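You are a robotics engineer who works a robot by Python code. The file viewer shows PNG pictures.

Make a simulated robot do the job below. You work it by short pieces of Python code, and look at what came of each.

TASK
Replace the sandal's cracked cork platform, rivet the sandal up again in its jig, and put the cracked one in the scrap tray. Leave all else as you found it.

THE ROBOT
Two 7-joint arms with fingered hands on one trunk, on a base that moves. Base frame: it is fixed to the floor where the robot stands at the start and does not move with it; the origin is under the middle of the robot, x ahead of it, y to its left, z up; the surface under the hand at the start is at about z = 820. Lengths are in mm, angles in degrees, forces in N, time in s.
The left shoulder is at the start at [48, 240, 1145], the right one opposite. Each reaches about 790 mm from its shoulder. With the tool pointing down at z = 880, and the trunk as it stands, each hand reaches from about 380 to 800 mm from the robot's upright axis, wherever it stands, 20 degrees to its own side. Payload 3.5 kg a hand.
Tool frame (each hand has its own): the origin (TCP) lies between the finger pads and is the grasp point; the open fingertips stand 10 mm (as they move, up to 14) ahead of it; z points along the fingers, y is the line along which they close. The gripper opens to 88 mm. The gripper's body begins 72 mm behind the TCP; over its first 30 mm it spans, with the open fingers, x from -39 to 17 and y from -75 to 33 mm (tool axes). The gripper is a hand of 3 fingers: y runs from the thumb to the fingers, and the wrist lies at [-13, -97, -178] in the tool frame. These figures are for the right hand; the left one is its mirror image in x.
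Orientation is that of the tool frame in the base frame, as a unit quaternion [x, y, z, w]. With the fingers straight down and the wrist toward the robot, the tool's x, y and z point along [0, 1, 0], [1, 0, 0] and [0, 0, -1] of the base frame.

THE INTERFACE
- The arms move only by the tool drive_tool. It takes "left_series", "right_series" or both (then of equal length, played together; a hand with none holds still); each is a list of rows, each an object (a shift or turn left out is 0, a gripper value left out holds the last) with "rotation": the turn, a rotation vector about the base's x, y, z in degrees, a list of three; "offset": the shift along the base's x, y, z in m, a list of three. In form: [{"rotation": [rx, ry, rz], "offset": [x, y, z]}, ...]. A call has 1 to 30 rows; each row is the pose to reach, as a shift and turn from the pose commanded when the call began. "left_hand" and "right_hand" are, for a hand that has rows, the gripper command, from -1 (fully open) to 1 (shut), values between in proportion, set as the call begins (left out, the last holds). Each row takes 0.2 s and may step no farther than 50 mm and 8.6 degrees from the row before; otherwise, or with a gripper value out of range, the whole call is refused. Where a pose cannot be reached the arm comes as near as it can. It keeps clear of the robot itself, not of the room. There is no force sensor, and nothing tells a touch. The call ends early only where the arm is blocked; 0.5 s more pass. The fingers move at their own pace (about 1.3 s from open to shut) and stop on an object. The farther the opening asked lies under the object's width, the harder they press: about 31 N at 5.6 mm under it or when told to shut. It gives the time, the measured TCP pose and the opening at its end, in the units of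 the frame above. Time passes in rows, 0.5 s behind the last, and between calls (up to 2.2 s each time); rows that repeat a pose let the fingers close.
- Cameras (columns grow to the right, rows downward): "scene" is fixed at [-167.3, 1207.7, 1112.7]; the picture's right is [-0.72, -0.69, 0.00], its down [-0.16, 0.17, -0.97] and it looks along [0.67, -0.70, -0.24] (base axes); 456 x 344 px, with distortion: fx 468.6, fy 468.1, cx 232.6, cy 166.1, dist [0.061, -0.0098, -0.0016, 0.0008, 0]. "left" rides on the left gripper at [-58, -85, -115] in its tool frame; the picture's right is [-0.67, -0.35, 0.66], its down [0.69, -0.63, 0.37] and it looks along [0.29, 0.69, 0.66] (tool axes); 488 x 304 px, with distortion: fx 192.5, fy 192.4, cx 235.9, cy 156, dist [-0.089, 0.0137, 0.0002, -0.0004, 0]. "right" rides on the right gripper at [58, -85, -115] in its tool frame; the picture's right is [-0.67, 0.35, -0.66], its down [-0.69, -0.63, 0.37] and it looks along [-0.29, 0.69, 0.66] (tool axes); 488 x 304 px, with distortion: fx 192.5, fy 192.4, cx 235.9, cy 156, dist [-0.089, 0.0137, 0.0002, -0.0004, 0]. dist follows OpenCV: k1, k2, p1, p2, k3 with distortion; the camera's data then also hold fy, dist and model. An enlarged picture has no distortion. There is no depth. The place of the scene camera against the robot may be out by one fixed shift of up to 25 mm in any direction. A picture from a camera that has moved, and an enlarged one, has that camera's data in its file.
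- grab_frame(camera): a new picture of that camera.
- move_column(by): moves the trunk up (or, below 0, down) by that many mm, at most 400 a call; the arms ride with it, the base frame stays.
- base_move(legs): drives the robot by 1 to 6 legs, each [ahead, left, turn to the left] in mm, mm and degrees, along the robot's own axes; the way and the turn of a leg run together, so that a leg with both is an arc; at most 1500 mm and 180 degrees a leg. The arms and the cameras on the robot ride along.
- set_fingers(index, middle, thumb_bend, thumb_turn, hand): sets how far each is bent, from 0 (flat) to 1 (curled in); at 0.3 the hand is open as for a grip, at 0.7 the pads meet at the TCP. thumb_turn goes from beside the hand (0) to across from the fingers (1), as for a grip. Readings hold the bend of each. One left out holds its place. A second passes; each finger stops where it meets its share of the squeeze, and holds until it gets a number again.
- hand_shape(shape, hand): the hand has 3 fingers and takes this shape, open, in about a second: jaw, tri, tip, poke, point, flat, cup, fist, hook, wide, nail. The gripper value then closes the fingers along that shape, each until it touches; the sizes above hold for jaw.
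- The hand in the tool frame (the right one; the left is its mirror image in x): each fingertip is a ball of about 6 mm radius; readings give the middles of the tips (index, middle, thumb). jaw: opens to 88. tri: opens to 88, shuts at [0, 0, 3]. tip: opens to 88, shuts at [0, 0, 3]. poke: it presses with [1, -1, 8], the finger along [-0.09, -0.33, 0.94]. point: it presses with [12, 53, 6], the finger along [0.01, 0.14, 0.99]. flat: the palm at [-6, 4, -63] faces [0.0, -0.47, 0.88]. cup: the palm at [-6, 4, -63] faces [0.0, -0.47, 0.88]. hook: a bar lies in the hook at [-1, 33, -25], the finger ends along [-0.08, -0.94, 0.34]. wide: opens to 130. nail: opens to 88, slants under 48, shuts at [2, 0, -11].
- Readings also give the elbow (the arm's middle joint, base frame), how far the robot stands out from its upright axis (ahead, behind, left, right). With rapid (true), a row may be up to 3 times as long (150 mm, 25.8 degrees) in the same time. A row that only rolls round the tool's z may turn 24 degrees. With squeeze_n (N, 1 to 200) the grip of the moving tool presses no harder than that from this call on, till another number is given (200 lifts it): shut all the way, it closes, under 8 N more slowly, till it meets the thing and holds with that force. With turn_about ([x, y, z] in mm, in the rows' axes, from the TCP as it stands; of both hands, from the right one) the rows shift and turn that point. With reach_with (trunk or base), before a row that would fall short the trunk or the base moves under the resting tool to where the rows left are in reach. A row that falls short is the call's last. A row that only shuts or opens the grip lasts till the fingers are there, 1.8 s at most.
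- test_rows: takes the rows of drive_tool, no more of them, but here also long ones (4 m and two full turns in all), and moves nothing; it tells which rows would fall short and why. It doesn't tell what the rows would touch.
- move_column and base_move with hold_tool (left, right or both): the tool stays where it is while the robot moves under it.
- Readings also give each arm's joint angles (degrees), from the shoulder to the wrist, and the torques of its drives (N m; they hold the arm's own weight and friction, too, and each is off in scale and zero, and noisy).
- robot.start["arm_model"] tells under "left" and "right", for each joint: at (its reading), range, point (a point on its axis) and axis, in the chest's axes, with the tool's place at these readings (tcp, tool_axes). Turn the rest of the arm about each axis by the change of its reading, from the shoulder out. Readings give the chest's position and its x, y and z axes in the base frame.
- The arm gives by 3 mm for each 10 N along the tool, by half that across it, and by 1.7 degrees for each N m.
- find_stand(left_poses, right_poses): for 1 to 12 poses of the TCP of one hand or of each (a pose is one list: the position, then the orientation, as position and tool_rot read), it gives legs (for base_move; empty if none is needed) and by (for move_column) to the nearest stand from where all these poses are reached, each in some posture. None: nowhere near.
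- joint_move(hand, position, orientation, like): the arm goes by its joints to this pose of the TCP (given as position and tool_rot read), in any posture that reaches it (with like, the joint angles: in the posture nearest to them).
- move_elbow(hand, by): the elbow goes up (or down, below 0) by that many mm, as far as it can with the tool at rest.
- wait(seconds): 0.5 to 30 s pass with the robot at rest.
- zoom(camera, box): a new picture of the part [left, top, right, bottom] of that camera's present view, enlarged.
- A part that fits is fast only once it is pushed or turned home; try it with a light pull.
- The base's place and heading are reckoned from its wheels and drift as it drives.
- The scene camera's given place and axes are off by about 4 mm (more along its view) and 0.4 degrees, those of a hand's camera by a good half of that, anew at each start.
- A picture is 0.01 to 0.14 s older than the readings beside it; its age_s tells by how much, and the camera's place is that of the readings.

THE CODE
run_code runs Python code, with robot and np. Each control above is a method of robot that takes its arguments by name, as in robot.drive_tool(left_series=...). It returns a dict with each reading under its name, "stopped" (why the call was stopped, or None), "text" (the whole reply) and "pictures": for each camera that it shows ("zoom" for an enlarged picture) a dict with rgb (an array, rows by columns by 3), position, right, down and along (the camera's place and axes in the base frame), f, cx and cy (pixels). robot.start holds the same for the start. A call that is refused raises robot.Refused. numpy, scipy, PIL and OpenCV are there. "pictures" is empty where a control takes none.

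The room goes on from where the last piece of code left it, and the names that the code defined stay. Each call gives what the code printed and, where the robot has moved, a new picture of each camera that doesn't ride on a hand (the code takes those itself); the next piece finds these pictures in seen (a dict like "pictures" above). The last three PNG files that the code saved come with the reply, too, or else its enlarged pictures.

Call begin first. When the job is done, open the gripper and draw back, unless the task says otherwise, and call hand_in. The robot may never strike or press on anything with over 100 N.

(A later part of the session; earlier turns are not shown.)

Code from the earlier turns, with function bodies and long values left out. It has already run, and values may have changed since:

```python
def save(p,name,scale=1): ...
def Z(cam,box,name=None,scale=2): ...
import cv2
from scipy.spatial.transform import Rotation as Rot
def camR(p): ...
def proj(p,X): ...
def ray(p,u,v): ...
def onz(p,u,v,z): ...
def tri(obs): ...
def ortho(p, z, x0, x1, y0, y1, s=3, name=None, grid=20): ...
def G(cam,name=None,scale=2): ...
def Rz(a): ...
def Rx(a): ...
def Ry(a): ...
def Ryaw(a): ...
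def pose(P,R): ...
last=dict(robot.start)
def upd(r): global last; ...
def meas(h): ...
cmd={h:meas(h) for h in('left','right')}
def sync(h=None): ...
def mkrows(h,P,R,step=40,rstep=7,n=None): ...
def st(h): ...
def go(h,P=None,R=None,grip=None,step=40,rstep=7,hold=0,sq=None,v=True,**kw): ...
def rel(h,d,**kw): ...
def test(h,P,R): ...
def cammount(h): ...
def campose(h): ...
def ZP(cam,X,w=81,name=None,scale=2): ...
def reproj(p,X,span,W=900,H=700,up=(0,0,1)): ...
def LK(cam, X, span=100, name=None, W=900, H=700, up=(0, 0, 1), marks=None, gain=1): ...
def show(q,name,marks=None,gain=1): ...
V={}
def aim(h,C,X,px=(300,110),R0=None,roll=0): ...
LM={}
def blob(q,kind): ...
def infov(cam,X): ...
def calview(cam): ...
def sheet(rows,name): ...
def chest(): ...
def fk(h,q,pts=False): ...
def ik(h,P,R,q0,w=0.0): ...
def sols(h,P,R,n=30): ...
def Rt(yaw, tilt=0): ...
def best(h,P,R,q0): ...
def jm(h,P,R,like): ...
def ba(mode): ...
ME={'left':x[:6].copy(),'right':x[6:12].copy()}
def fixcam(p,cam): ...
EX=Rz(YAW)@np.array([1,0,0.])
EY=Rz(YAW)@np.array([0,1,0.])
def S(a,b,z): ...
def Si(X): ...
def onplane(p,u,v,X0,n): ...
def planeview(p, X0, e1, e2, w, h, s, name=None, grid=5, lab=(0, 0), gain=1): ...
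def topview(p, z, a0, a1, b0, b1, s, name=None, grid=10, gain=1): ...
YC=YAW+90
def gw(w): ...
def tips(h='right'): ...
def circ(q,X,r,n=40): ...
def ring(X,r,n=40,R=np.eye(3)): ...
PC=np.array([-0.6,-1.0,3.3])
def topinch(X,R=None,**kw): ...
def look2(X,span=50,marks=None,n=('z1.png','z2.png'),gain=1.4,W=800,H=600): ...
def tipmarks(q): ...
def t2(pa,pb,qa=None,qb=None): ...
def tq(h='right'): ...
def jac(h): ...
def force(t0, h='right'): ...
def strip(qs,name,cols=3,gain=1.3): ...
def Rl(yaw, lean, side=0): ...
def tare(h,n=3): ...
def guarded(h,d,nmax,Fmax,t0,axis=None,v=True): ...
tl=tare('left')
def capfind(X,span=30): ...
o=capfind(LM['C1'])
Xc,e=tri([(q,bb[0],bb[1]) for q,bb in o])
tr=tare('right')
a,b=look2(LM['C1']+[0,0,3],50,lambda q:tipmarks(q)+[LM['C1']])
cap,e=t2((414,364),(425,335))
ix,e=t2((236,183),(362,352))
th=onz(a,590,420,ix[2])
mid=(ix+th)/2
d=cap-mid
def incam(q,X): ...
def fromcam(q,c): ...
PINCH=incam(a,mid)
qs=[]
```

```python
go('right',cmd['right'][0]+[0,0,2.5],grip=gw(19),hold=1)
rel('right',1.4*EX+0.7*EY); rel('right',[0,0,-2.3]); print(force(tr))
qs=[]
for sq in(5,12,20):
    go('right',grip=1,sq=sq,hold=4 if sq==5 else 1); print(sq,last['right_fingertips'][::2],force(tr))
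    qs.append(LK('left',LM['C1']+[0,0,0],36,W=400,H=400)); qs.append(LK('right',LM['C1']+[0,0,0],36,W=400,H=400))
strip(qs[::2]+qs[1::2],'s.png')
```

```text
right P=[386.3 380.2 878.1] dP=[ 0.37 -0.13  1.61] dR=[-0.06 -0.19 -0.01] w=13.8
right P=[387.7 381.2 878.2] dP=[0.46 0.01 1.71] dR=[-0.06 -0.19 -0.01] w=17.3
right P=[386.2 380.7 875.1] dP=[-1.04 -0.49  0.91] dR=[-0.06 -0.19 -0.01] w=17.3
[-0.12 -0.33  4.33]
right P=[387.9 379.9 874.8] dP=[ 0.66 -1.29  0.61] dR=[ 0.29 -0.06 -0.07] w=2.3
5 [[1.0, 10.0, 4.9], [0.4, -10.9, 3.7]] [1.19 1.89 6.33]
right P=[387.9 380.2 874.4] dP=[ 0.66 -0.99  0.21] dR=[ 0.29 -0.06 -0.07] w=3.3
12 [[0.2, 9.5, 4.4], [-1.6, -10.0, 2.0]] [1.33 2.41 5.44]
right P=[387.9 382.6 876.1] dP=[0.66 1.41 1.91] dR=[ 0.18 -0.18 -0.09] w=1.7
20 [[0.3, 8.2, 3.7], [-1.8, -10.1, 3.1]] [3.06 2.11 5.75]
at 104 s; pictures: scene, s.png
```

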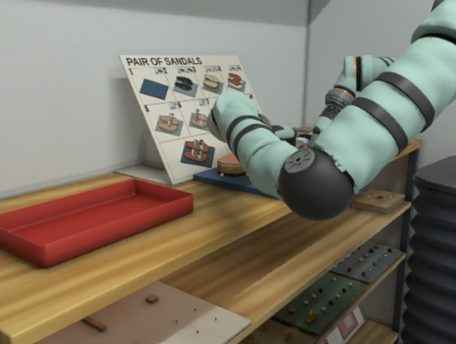

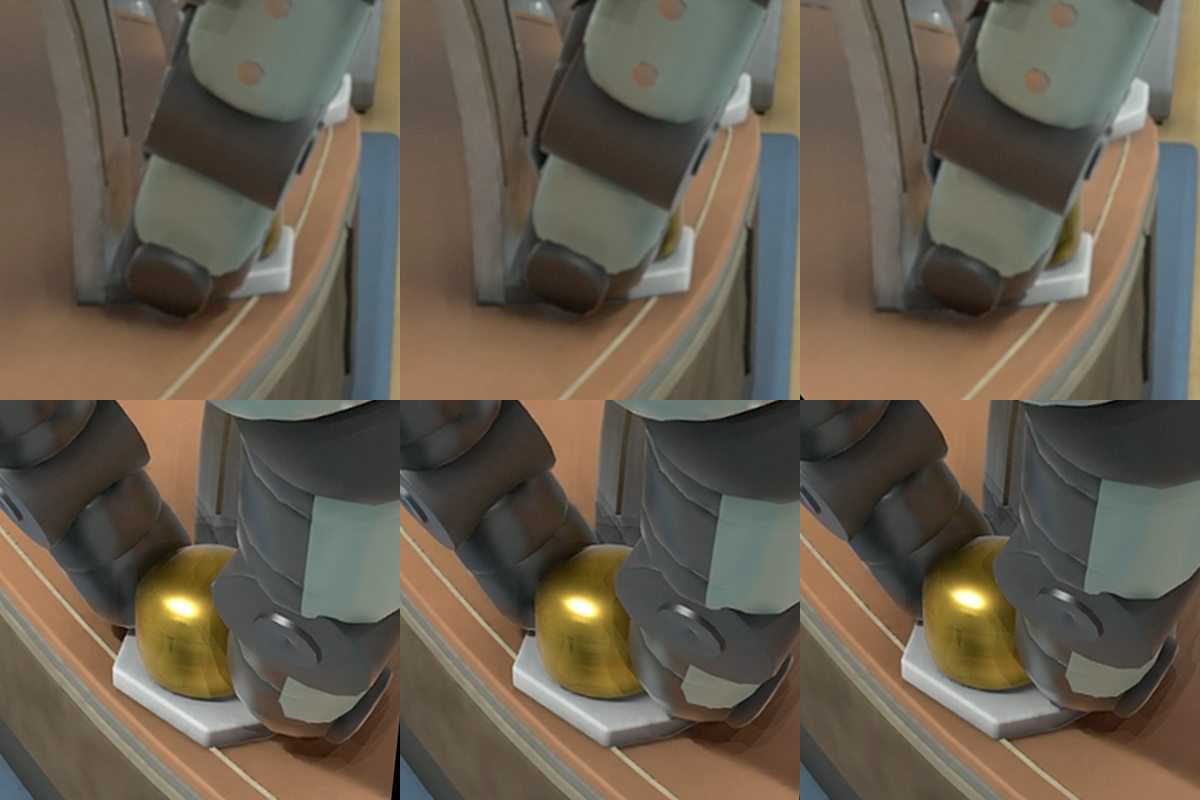

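```python
qs=[]
for dz in(4,2.5,2.5):
    rel('right',[0,0,dz]); print(last['right_fingertips'][::2],force(tr),force(tl,'left'))
    qs.append(LK('left',LM['C1']+[0,0,3],40,W=400,H=400)); qs.append(LK('right',LM['C1']+[0,0,3],40,W=400,H=400))
strip(qs[::2]+qs[1::2],'s.png')
```

```text
right P=[388.5 382.6 876.7] dP=[ 1.26  1.41 -1.49] dR=[-0.17  0.03 -0.13] w=1.7
[[0.3, 8.2, 3.7], [-0.2, -9.1, 3.3]] [ 3.08  0.4  -1.35] [-0.63  1.81 12.63]
right P=[388.4 382.4 882.5] dP=[1.16 1.21 1.81] dR=[ 0.07 -0.19 -0.1 ] w=0.8
[[0.6, 2.7, 3.1], [-0.1, -4.7, 1.1]] [4.49 1.99 4.05] [ 0.21  1.92 12.33]
right P=[388.3 382.2 882.7] dP=[ 1.06  1.01 -0.49] dR=[ 0.06 -0.07 -0.1 ] w=0.3
[[0.6, 2.7, 3.1], [-0.9, -3.3, 1.0]] [ 2.7   1.04 -0.57] [-0.25  2.83 12.65]
at 106 s; pictures: scene, s.png
```

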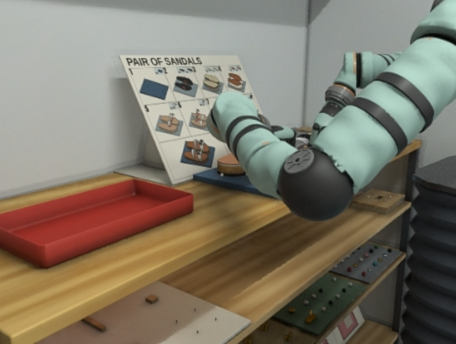

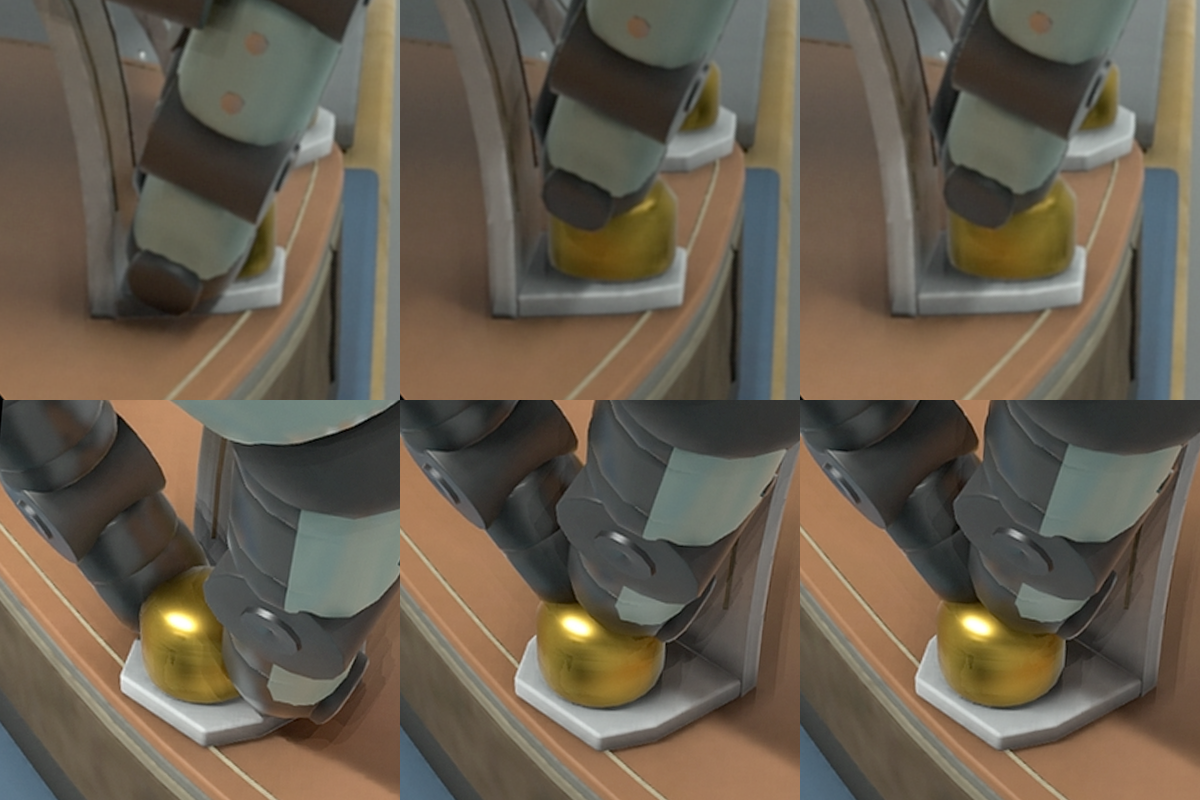

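```python
go('right',cmd['right'][0]+[0,0,1],grip=gw(19),hold=1)
guarded('left',[0,0,-2],4,24,tl)
print(force(tr))
go('right',cmd['right'][0]-0.2*EX+[0,0,-7],step=4)
a,b=look2(LM['C1']+[0,0,3],50,lambda q:[fromcam(q,PINCH)] if q['position'][2]>950 else None)
guarded('right',[0,0,-1],6,5,tr)
```

```text
right P=[387.4 380.5 884.6] dP=[ 0.16 -0.69  0.41] dR=[-0.18  0.14 -0.13] w=17.0
   [-14.12  60.64 863.63] dP [0.86 0.81 6.37] F [ 2.29  2.66 15.94]
   [-14.12  60.64 861.63] dP [0.56 1.21 7.47] F [ 2.49  3.15 18.85]
   [-14.12  60.64 859.63] dP [0.76 1.11 9.47] F [ 1.69  2.34 23.02]
   [-14.12  60.64 857.63] dP [ 0.76  1.11 11.37] F [ 1.7   1.8  27.86]
[ 0.29 -0.22 -0.34]
right P=[385.3 381.3 877.3] dP=[-1.74  0.14  0.11] dR=[-0.18  0.14 -0.13] w=18.3
   [-45.24  -0.27 876.19] dP [-1.24  0.44  0.31] F [ 0.19 -0.28  0.18]
   [-45.24  -0.27 875.19] dP [-0.64  0.64  2.21] F [ 0.17  0.3  -0.13]
   [-45.24  -0.27 874.19] dP [-0.74 -0.06  0.11] F [-0.68  0.86  4.28]
   [-45.24  -0.27 873.19] dP [-0.64  0.14  1.31] F [-0.78 -1.15 10.39]
at 114 s; pictures: scene, z1.png, z2.png
```

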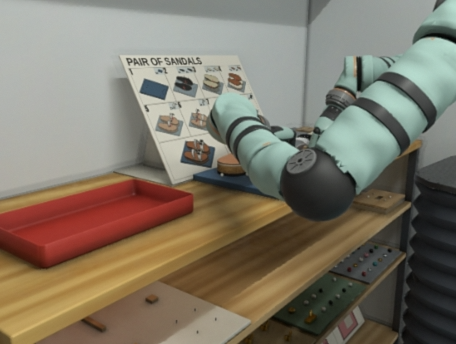

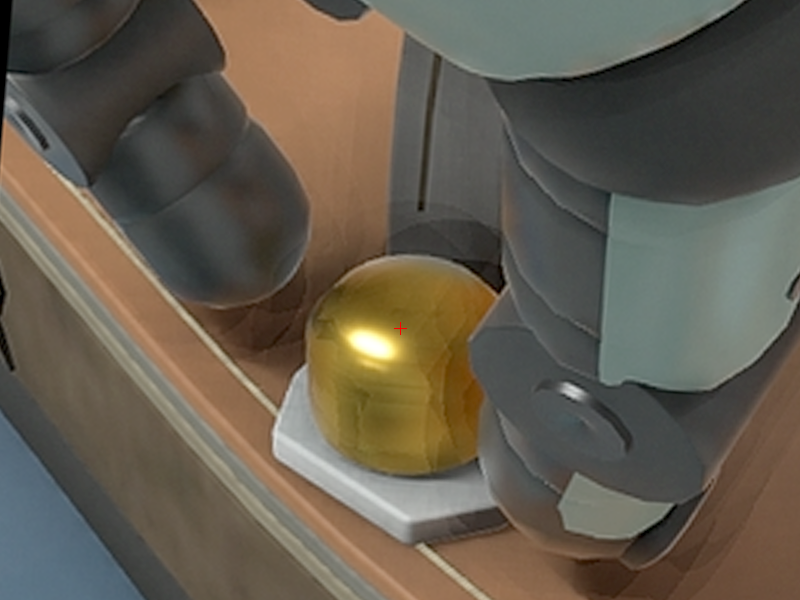

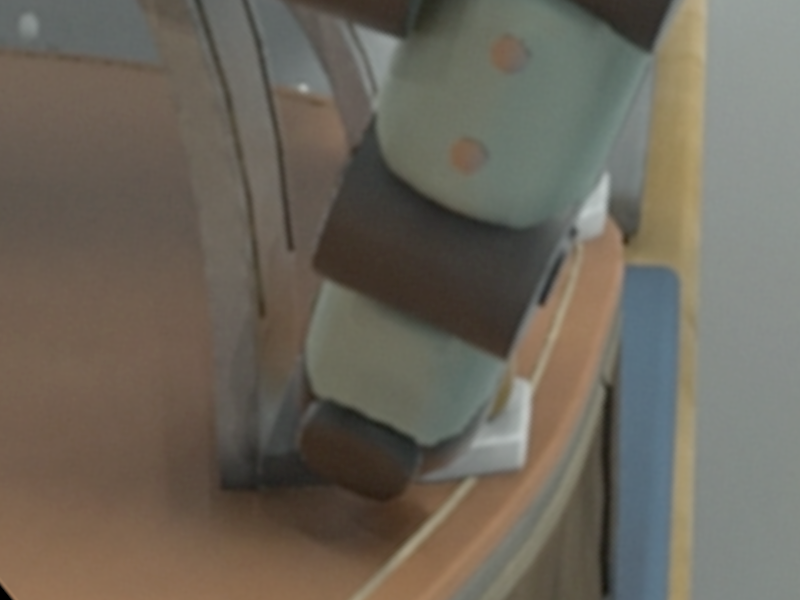

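```python
rel('right',0.4*EX+[0,0,2.5],v=False); rel('right',[0,0,-1.7],v=False); print(force(tr))
def rows(h,offs,grip=None,sq=None,**kw):
    a={h+'_series':[{'offset':[float(x)/1000 for x in o],'rotation':[0,0,0]} for o in offs]}; a.update(kw)
    if grip is not None: a[h+'_hand']=float(grip)
    if sq is not None: a['squeeze_n']=sq
    r=upd(robot.drive_tool(**a)); cmd[h]=(cmd[h][0]+np.asarray(offs[-1],float),cmd[h][1])
    if r['stopped']: print('STOPPED',r['stopped'])
    print(st(h)); return r
go('right',grip=1,sq=5,hold=1); print(last['right_fingertips'][::2],force(tr),last['time'])
rows('right',[[0,0,0],[0,0,0],[0,0,8]],grip=1,sq=22); print(last['right_fingertips'][::2],force(tr),last['time'])
a,b=look2(LM['C1']+[0,0,5],50)
```

```text
[-0.19  0.91  2.48]
right P=[386.6 382.6 876.4] dP=[-0.84  1.39  2.41] dR=[ 0.06 -0.07 -0.1 ] w=2.9
[[-0.2, 9.1, 5.7], [0.4, -12.9, 2.8]] [0.04 1.81 7.3 ] 116.6
right P=[388.5 382.4 882.5] dP=[1.06 1.19 0.51] dR=[-0.14 -0.2  -0.25] w=3.5
[[0.9, 4.2, 1.7], [-1.9, -3.9, 0.4]] [4.64 2.85 3.68] 117.7
at 118 s; pictures: scene, z1.png, z2.png
```

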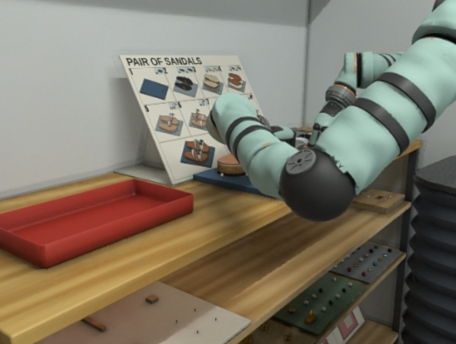

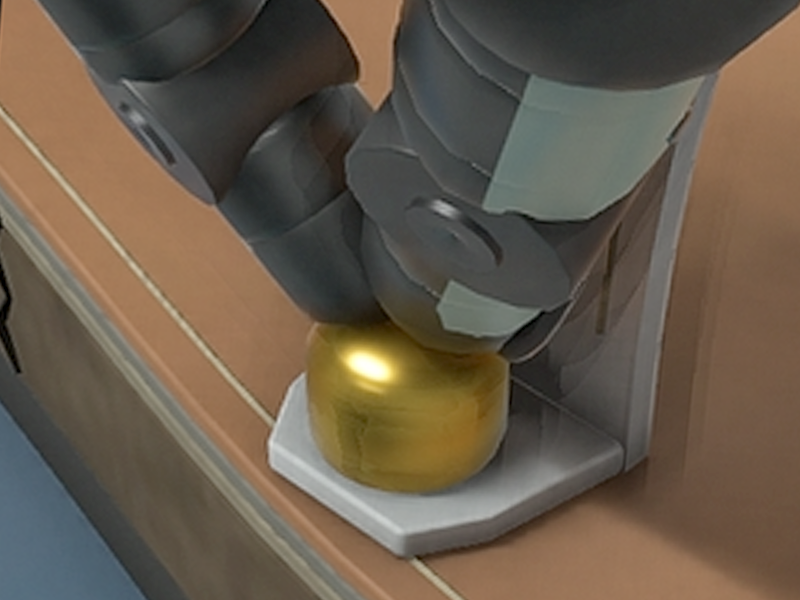

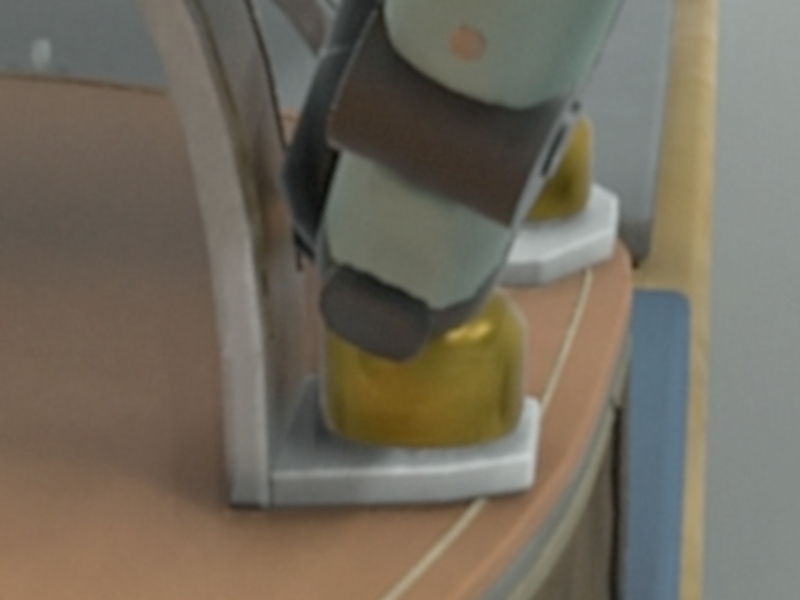

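```python
go('right',cmd['right'][0]+[0,0,2],grip=gw(19),hold=1)
GC1=cmd['right'][0]+cmd['right'][1]@PC; print(Si(GC1))
topinch(S(-75,-15,950),Rt(YC,18))
upd(robot.hand_shape(shape='nail',hand='right'))
go('right',grip=gw(17),sq=20,hold=3); print(last['right_fingertips'])
NC=np.array([2.4,-0.8,-12.3])
def tonail(X,R=None,**kw):
    R=cmd['right'][1] if R is None else R
    return go('right',np.asarray(X,float)-R@NC,R,**kw)
tonail(S(-47,-1,900)); tonail(S(-45,-1,886),step=8)
print(force(tr))
a,b=look2(LM['C1']+[0,0,12],70,tipmarks)
```

```text
right P=[386.9 381.1 884.5] dP=[-0.54 -0.11  0.51] dR=[-0.07  0.03 -0.  ] w=17.7
[-43.41  -1.27 880.95]
right P=[356.9 362.9 954.1] dP=[-0.61 -0.97  1.15] dR=[ 0.04 -0.43 -0.2 ] w=19.7
right P=[357.4 362.9 953.5] dP=[-0.11 -0.97  0.55] dR=[-0.09 -0.21 -0.22] w=17.1
[[2.1, 14.1, -10.9], [-7.0, -2.1, -40.1], [1.8, -14.3, -10.9]]
right P=[388.2 380.6 886.8] dP=[-3.13 -1.13 -2.24] dR=[-0.22 -0.22 -0.12] w=17.1
right P=[392.5 381.2 874.6] dP=[-0.81 -0.77 -0.44] dR=[-0.22 -0.22 -0.12] w=17.1
[ 0.03 -0.09  0.51]
at 125 s; pictures: scene, z1.png, z2.png
```

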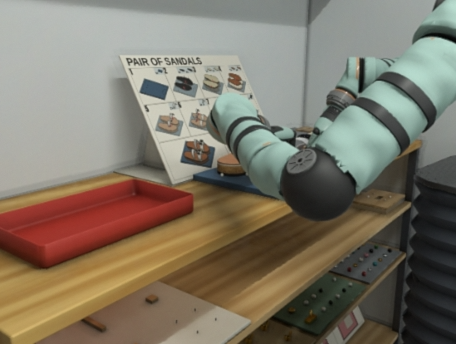

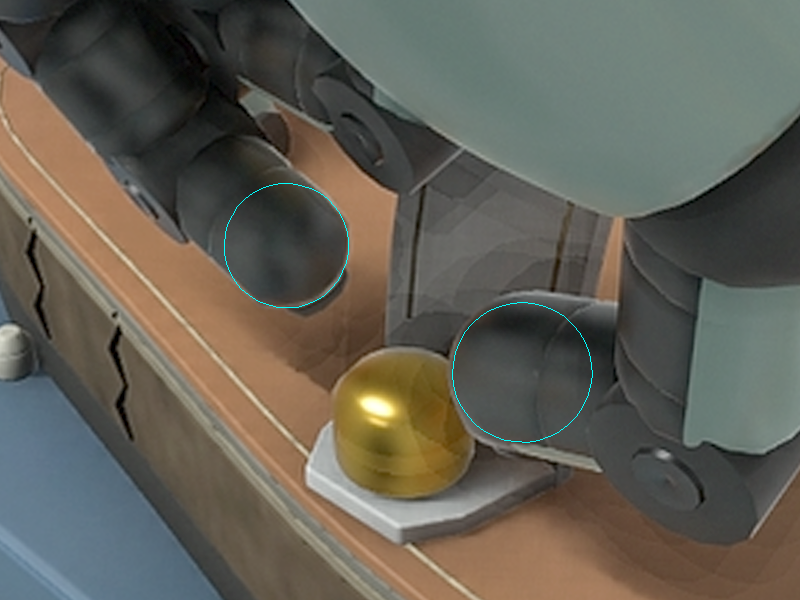

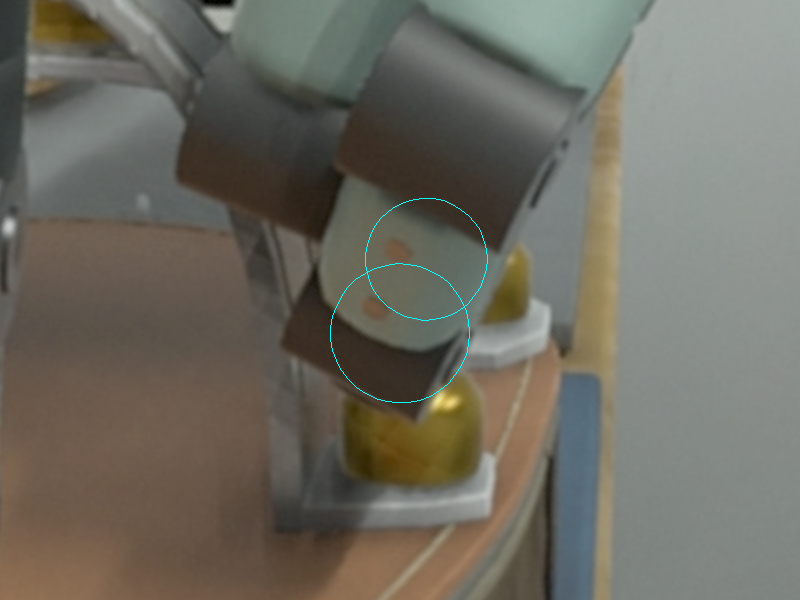

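```python
tonail(S(-50,-5,945))
rel('left',[0,0,17],step=9); print(force(tl,'left'))
rel('left',28*EX+4*EY); tl=tare('left',2)
rel('left',[0,0,-8]); guarded('left',[0,0,-2.5],5,22,tl)
tonail(S(43,-1,945),Rt(YC,0))
tonail(S(43,-1,895),step=20); tr=tare('right',2)
a,b=look2(LM['C2']+[0,0,10],80,tipmarks); G('left','l.png')
```

```text
right P=[388.9 378.1 934.7] dP=[0.08 0.69 0.66] dR=[-0.08 -0.33 -0.22] w=17.1
left P=[411.6 444.8 873.6] dP=[ 0.76 -0.49 -1.03] dR=[-0.03 -0.17  0.16] w=0.1
[ 0.63 -0.66  0.06]
left P=[440.1 450.4 874.4] dP=[ 1.92 -2.13 -0.23] dR=[-0.03 -0.17  0.16] w=0.1
left P=[439.1 451.4 871.1] dP=[ 0.92 -1.13  4.47] dR=[-0.39 -0.31  0.06] w=0.1
   [ 13.88  64.64 864.13] dP [ 0.92 -0.23  7.27] F [ 1.9   0.07 17.21]
   [ 13.88  64.64 861.63] dP [0.92 0.07 9.47] F [ 2.76 -2.49 21.95]
   [ 13.88  64.64 859.13] dP [ 0.62  1.67 12.07] F [ 1.16 -1.58 28.02]
right P=[477.2 391.5 931.6] dP=[ 0.14 -0.3  -1.1 ] dR=[-0.01  0.11  0.3 ] w=17.1
right P=[474.9 391.5 882.2] dP=[-2.16 -0.3  -0.5 ] dR=[ 0.12 -0.11  0.07] w=17.1
at 136 s; pictures: scene, z1.png, z2.png, l.png
```

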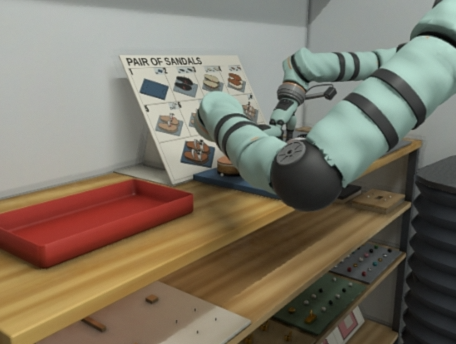

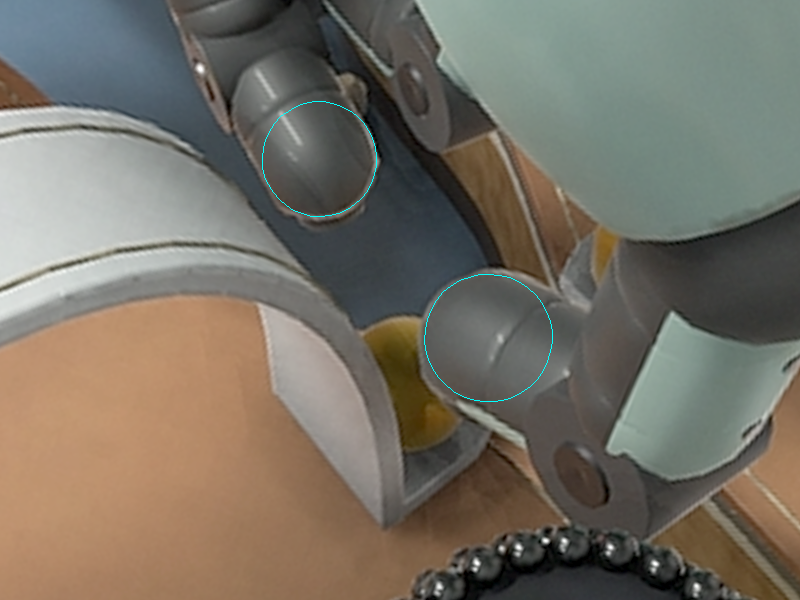

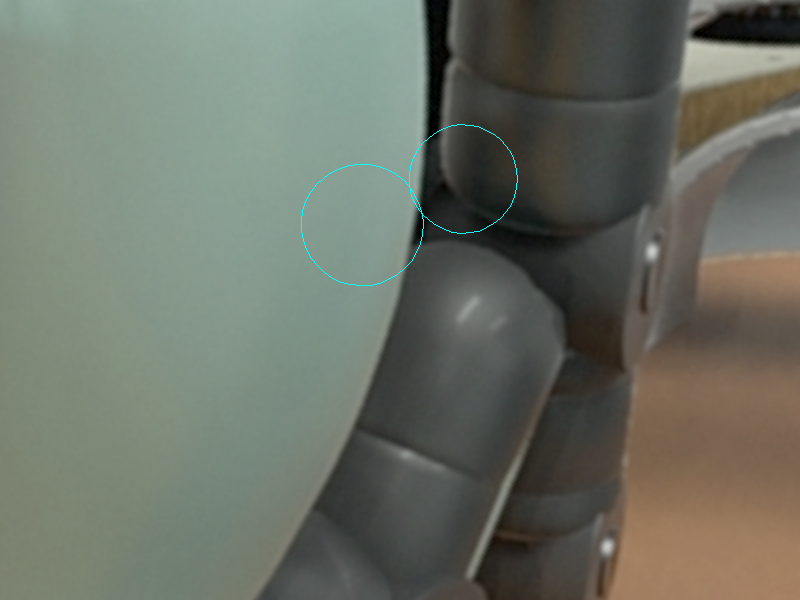

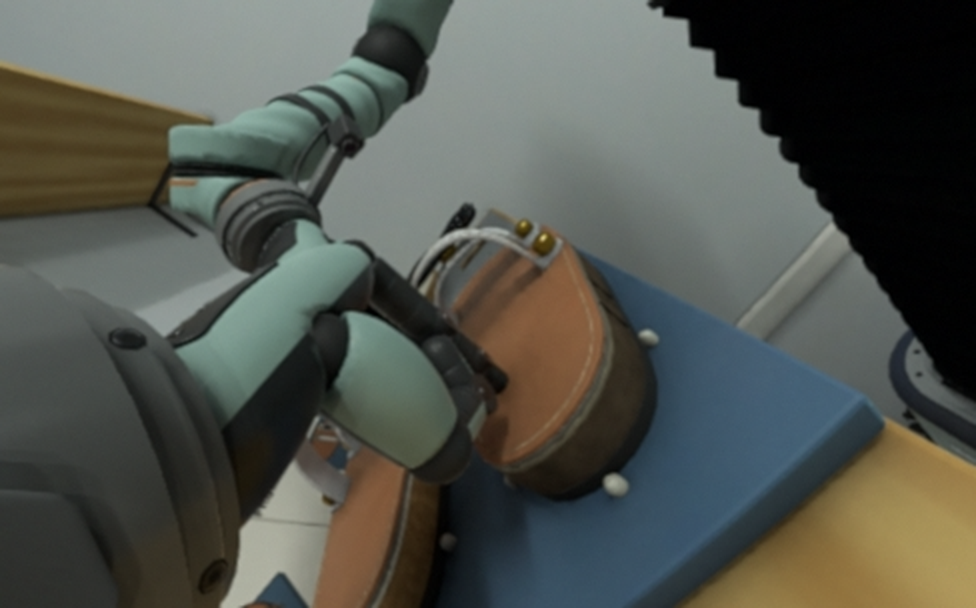

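```python
T=tips(); zb=(T[0][2]+T[2][2])/2
cap=onz(a,398,384,872); ix=onz(a,319,158,zb); th=onz(a,486,335,zb); print(zb,Si(cap),Si(ix),Si(th))
# strap corner at the insole as a check: inner bottom corner on the toe side
print(Si(onz(a,386,528,865.5)))
d=cap-(ix+th)/2; print(d@EX,d@EY)
rel('right',[d[0],d[1],0])
guarded('right',[0,0,-4],4,2,tr)
a=LK('right',LM['C2']+[0,0,3],60,'z1.png',W=800,H=600,gain=1.3)
```

```text
891.9956440654056 [ 42.34  -1.96 872.  ] [ 42.73  12.97 892.  ] [ 43.02 -15.29 892.  ]
[ 33.94 -12.53 865.5 ]
-0.5399317689539362 -0.8005486048710337
right P=[476.7 390.7 880.9] dP=[ 0.09 -0.25 -1.8 ] dR=[ 0.12 -0.11  0.07] w=17.1
   [ 44.86  -1.   878.7 ] dP [ 1.59 -0.85  0.  ] F [ 0.07 -0.3   0.42]
   [ 44.86  -1.   874.7 ] dP [-0.11 -0.25 -0.1 ] F [-0.54 -0.12 -0.39]
   [ 44.86  -1.   870.7 ] dP [-0.91  0.55  0.2 ] F [ 0.25  0.08 -0.37]
   [ 44.86  -1.   866.7 ] dP [-0.71 -1.35  0.9 ] F [-0.53 -0.75  0.7 ]
at 139 s; pictures: scene, z1.png
```

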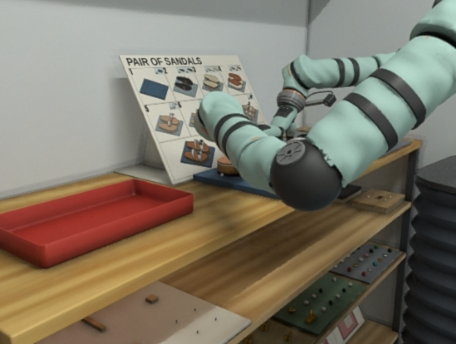

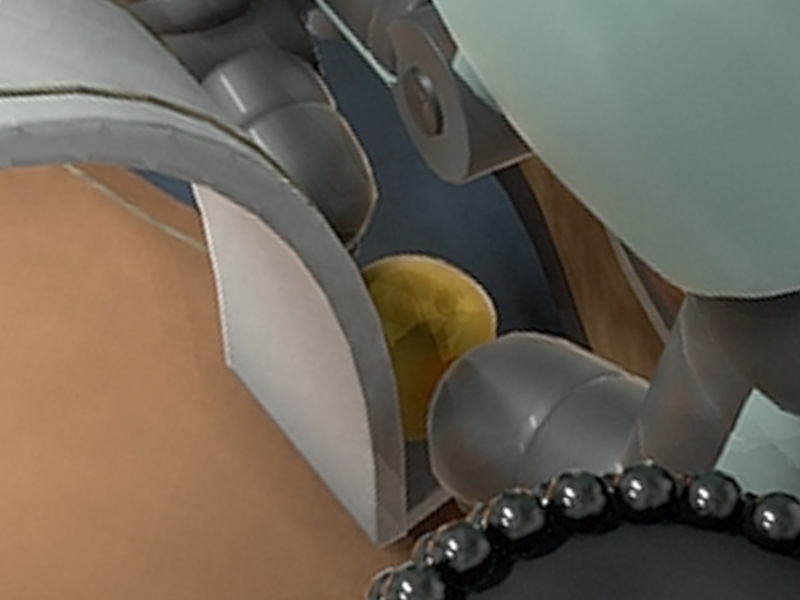

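```python
zb=877.8
cap=onz(a,416,345,872); ix=onz(a,301,190,zb); th=onz(a,516,421,zb); print(Si(cap),Si(ix),Si(th))
d=cap-(ix+th)/2; print(d@EX,d@EY)
rel('right',np.array([d[0],d[1],0])*0.7+[0,0,-2.3]); print(force(tr))
go('right',grip=1,sq=3,hold=1); print(last['right_fingertips'][::2],force(tr))
guarded('right',[0,0,-1],5,5,tr); print(last['right_fingertips'][::2])
a=LK('right',LM['C2']+[0,0,3],60,'z1.png',W=800,H=600,gain=1.3)
```

```text
[ 43.99  -2.03 872.  ] [ 42.55  12.01 877.8 ] [ 42.8  -16.33 877.8 ]
1.3185966062780992 0.12423882667361127
right P=[476.7 391.  863.5] dP=[-0.82 -0.14 -0.9 ] dR=[0.11 0.01 0.07] w=17.1
[-0.61 -0.62  0.5 ]
right P=[476.3 391.5 863.8] dP=[-1.22  0.36 -0.6 ] dR=[ 0.12 -0.11  0.07] w=10.7
[[1.7, 10.3, -9.9], [1.3, -12.2, -13.7]] [0.21 1.98 0.24]
   [ 45.78  -0.91 863.4 ] dP [0.58 1.16 0.6 ] F [-0.08  2.24  1.92]
   [ 45.78  -0.91 862.4 ] dP [-0.42  1.76  0.5 ] F [0.43 1.41 2.4 ]
   [ 45.78  -0.91 861.4 ] dP [-0.52  1.56  1.5 ] F [2.27 3.06 2.23]
   [ 45.78  -0.91 860.4 ] dP [-0.52  1.66  2.3 ] F [2.08 2.54 5.26]
[[3.3, 9.5, -11.2], [2.2, -11.9, -11.8]]
at 143 s; pictures: scene, z1.png
```

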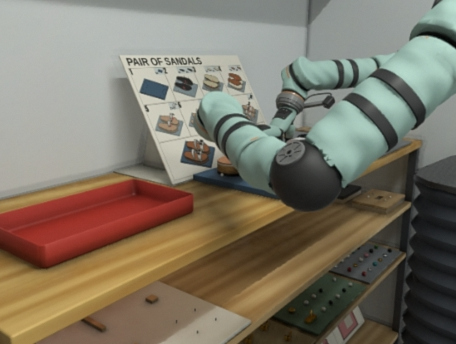

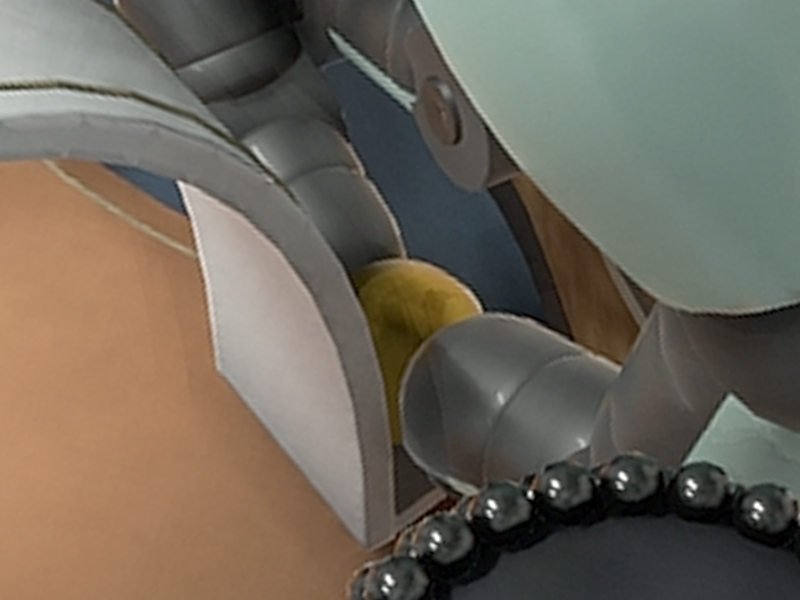

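```python
go('right',grip=1,sq=20,hold=1); print(last['right_fingertips'][::2],force(tr))
qs=[LK('right',LM['C2']+[0,0,3],40,W=400,H=400)]
for dz in(2.5,1.5,1.5,1.5,1.5):
    rel('right',[0,0,dz]); F=force(tr); print(last['right_fingertips'][::2],F)
    qs.append(LK('right',LM['C2']+[0,0,3],40,W=400,H=400))
strip(qs,'s.png')
```

```text
right P=[477.1 392.5 862.8] dP=[-0.42  1.36  2.4 ] dR=[0.23 0.01 0.07] w=8.1
[[3.3, 9.5, -11.2], [2.4, -10.8, -11.4]] [2.26 2.7  5.04]
right P=[477.  392.5 863.1] dP=[-0.52  1.36  0.2 ] dR=[0.11 0.01 0.07] w=7.4
[[3.0, 8.3, -10.2], [2.4, -10.8, -11.4]] [ 2.29  3.94 -0.12]
right P=[477.6 391.6 863.8] dP=[ 0.08  0.46 -0.6 ] dR=[ 0.01 -0.11  0.18] w=6.5
[[2.4, 8.0, -10.0], [2.4, -10.8, -11.4]] [ 1.26  2.72 -3.12]
right P=[477.5 391.6 863.9] dP=[-0.02  0.46 -2.  ] dR=[-0.   -0.    0.07] w=6.0
[[2.4, 8.0, -10.0], [2.4, -10.8, -11.4]] [ 3.02  2.05 -4.57]
right P=[478.5 391.7 867.5] dP=[0.98 0.56 0.1 ] dR=[ 0.01 -0.11  0.07] w=4.8
[[3.6, 7.7, -9.7], [2.3, -9.2, -13.5]] [ 1.58  0.08 -0.49]
right P=[477.5 391.4 869.5] dP=[-0.02  0.26  0.6 ] dR=[-0.   -0.    0.07] w=4.4
[[3.7, 8.4, -8.8], [2.2, -8.6, -11.7]] [ 1.02  0.18 -0.11]
at 147 s; pictures: scene, s.png
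```

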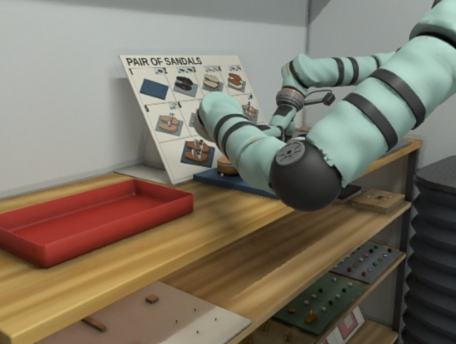

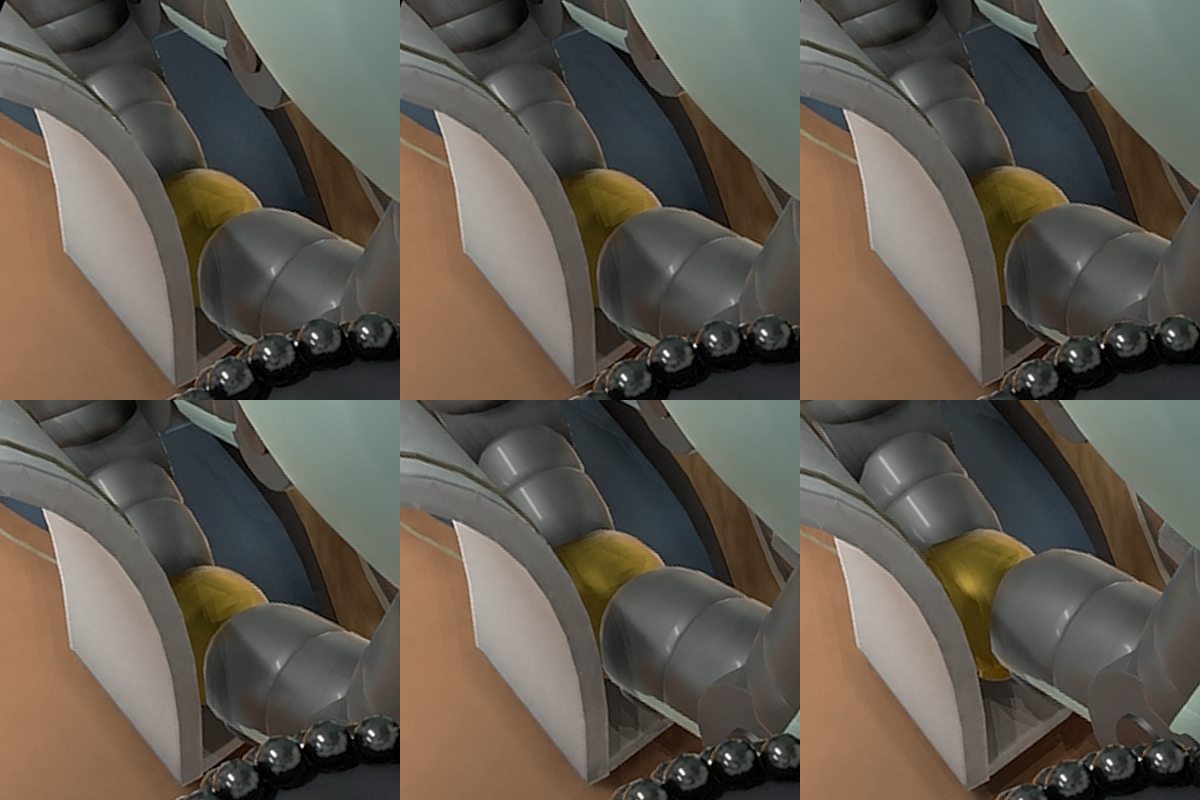

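```python
rel('right',[0,0,3],grip=1,sq=7); print(last['right_fingertips'][::2],force(tr))
a=LK('right',LM['C2']+[0,0,7],45,'z1.png',W=800,H=600,gain=1.3)
```

```text
right P=[477.7 391.  872.5] dP=[ 0.18 -0.14  0.6 ] dR=[ 0.01 -0.11  0.07] w=4.7
[[2.7, 7.7, -9.8], [1.9, -10.4, -12.4]] [-0.28 -0.46  0.54]
at 148 s; pictures: scene, z1.png
```

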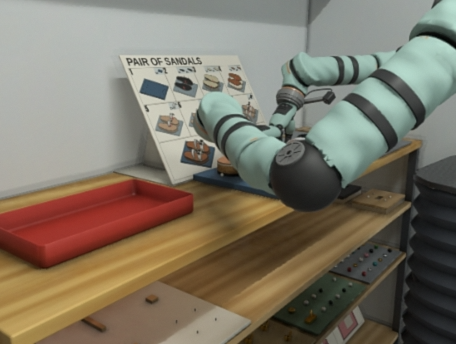

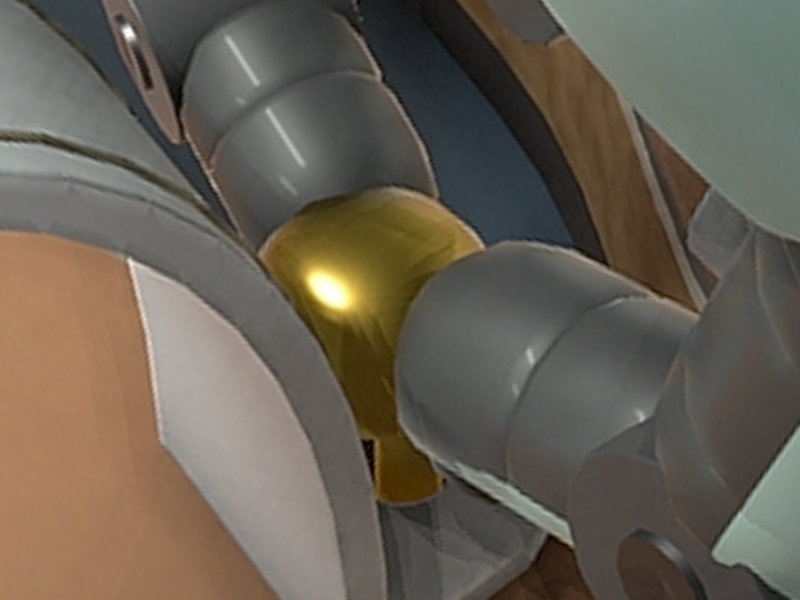

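```python
def heldview(name=None,span=36,W=500,H=500,off=NC):
    P,R=meas('right'); return LK('right',P+R@off,span,name,W=W,H=H,gain=1.3)
h0=heldview()
rel('right',[0,0,16],step=8); h1=heldview()
rel('right',[0,0,50],step=25)
PINS=[np.array([460,128,825.]),np.array([466,77,825.]),np.array([510,133,825.]),np.array([516,82,825.])]
tonail((516,82,950)); tonail((516,82,865),step=30)
h2=heldview(); strip([h0,h1,h2],'s.png')
print(last['right_fingertips'][::2],last['right_joint angles'],last['right_elbow'])
a=LK('right',(490,105,830),130,'z1.png')
```

```text
right P=[477.1 390.8 887. ] dP=[-0.42 -0.34 -0.9 ] dR=[ 0.01 -0.11  0.07] w=5.7
right P=[478.4 391.3 936.9] dP=[ 0.88  0.16 -1.  ] dR=[-0.   -0.    0.07] w=5.7
right P=[518.2  83.8 937.2] dP=[-0.09  0.73 -0.5 ] dR=[ 0.01 -0.11  0.07] w=5.5
right P=[516.9  83.6 851.8] dP=[-1.39  0.53 -0.9 ] dR=[0.11 0.01 0.07] w=5.5
[[2.7, 7.7, -9.8], [2.3, -11.2, -11.8]] [60.3, 55.5, -53.7, 80.0, 132.9, -83.2, -47.0] [289.2, -146.1, 1061.9]
at 154 s; pictures: scene, s.png, z1.png
```

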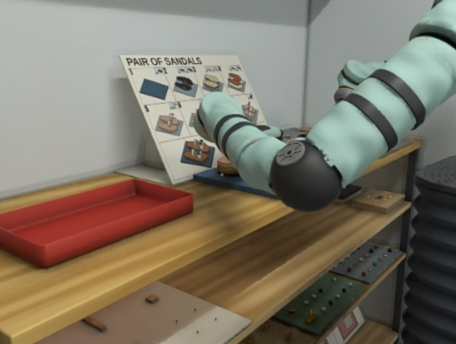

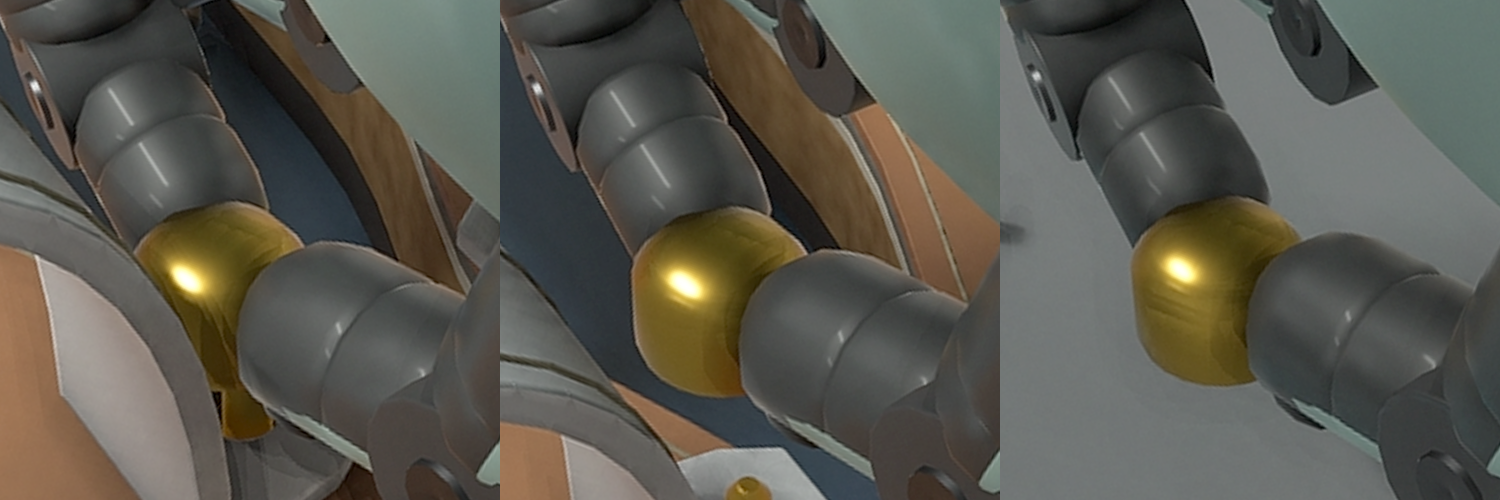

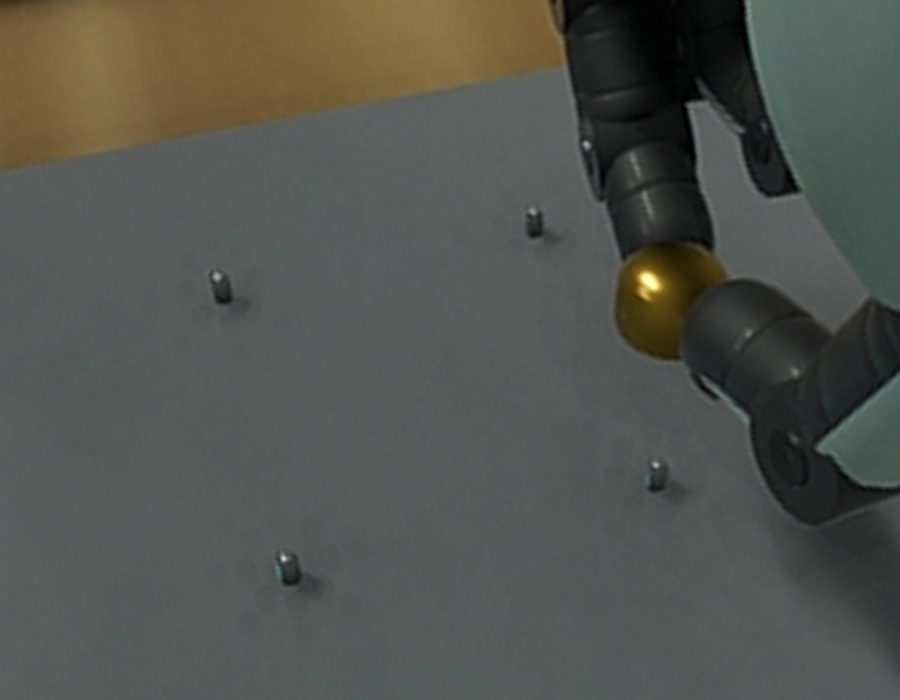

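```python
def refix(q,cam):
    s=q['src']; Rw=Rot.from_matrix(camR(s).T).as_matrix(); e=ME[cam]; dR=Rw@Rot.from_rotvec(e[3:],degrees=True).as_matrix()@Rw.T
    q2=dict(q); q2.update(position=q['position']+Rw@e[:3],right=dR@q['right'],down=dR@q['down'],along=dR@q['along']); return q2
pa=refix(V['pins_a'],'right')
for i,(u,w) in enumerate([((220,286),(528,627)),((287,567),(797,312)),((533,221),(208,354)),((657,474),(480,56))]):
    X_,e=tri([(a,*u),(pa,*w)]); PINS[i]=X_; print(X_,e)
print(onz(a,657,487,PINS[3][2]-2.5))
rel('right',[0,0,-22],step=12)
a=LK('right',PINS[3]+[0,0,8],45,'z1.png',W=800,H=700,gain=1.3)
print(meas('right'),last['right_fingertips'])
```

```text
[458.89 121.19 832.46] [0.74 0.74]
[464.5   72.02 832.62] [0.71 0.71]
[507.99 126.91 832.32] [1.05 1.05]
[513.67  77.72 832.26] [0.89 0.89]
[512.96  77.19 829.76]
right P=[518.   83.9 830.1] dP=[-0.29  0.83 -0.6 ] dR=[0.11 0.01 0.07] w=5.5
(array([518. ,  83.9, 830.1]), array([[-0.99, -0.12, -0.  ],
       [-0.12,  0.99,  0.  ],
       [-0.  ,  0.  , -1.  ]])) [[2.7, 7.7, -9.8], [-6.9, -2.9, -45.7], [2.3, -11.2, -11.8]]
at 155 s; pictures: scene, z1.png
```

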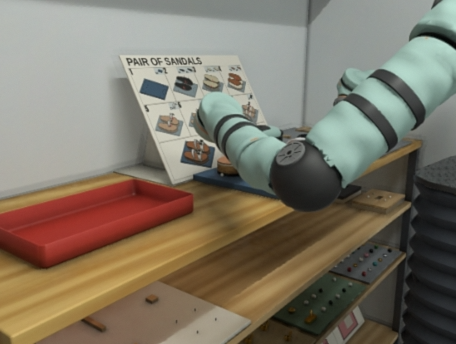

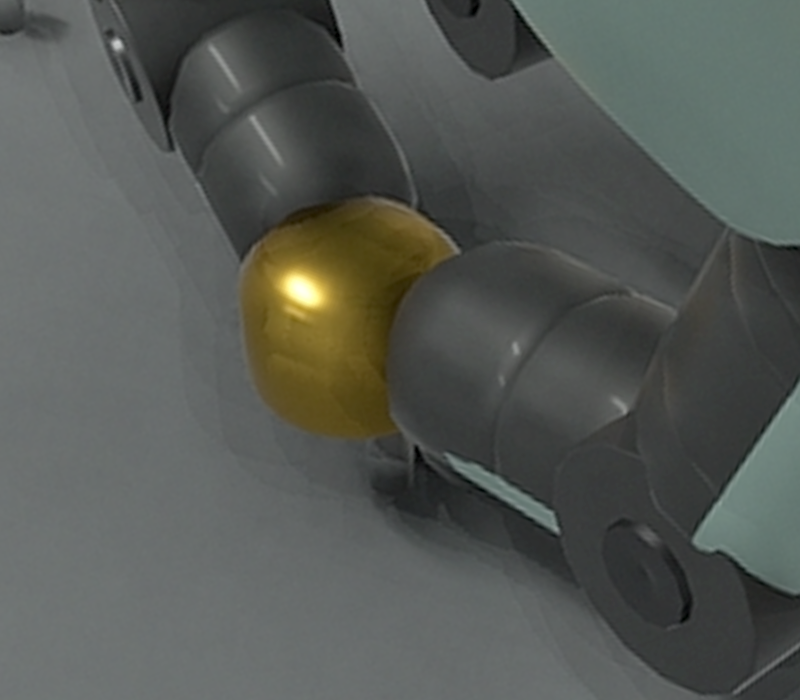

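```python
F0=force(tr); print(F0)
P,R=meas('right')
for zc in(838,839,840): print(zc,onz(a,355,317,zc), R.T@(onz(a,355,317,zc)-P))
print(onz(a,390,468,829.8),PINS[3])
rel('right',[0,0,5])
a=LK('right',PINS[3]+[0,0,8],45,'z1.png',W=800,H=700,gain=1.3); print(force(tr))
```

```text
[ 1.75  2.43 -1.5 ]
838 [513.43  83.07 838.  ] [ 4.64 -0.26 -7.9 ]
839 [513.03  82.22 839.  ] [ 5.14 -1.06 -8.9 ]
840 [512.63  81.37 840.  ] [ 5.63 -1.86 -9.9 ]
[513.19  78.07 829.8 ] [513.67  77.72 832.26]
right P=[519.   83.5 835.6] dP=[ 0.71  0.43 -0.1 ] dR=[ 0.01 -0.11  0.07] w=5.5
[ 2.27  2.49 -1.96]
at 155 s; pictures: scene, z1.png
```

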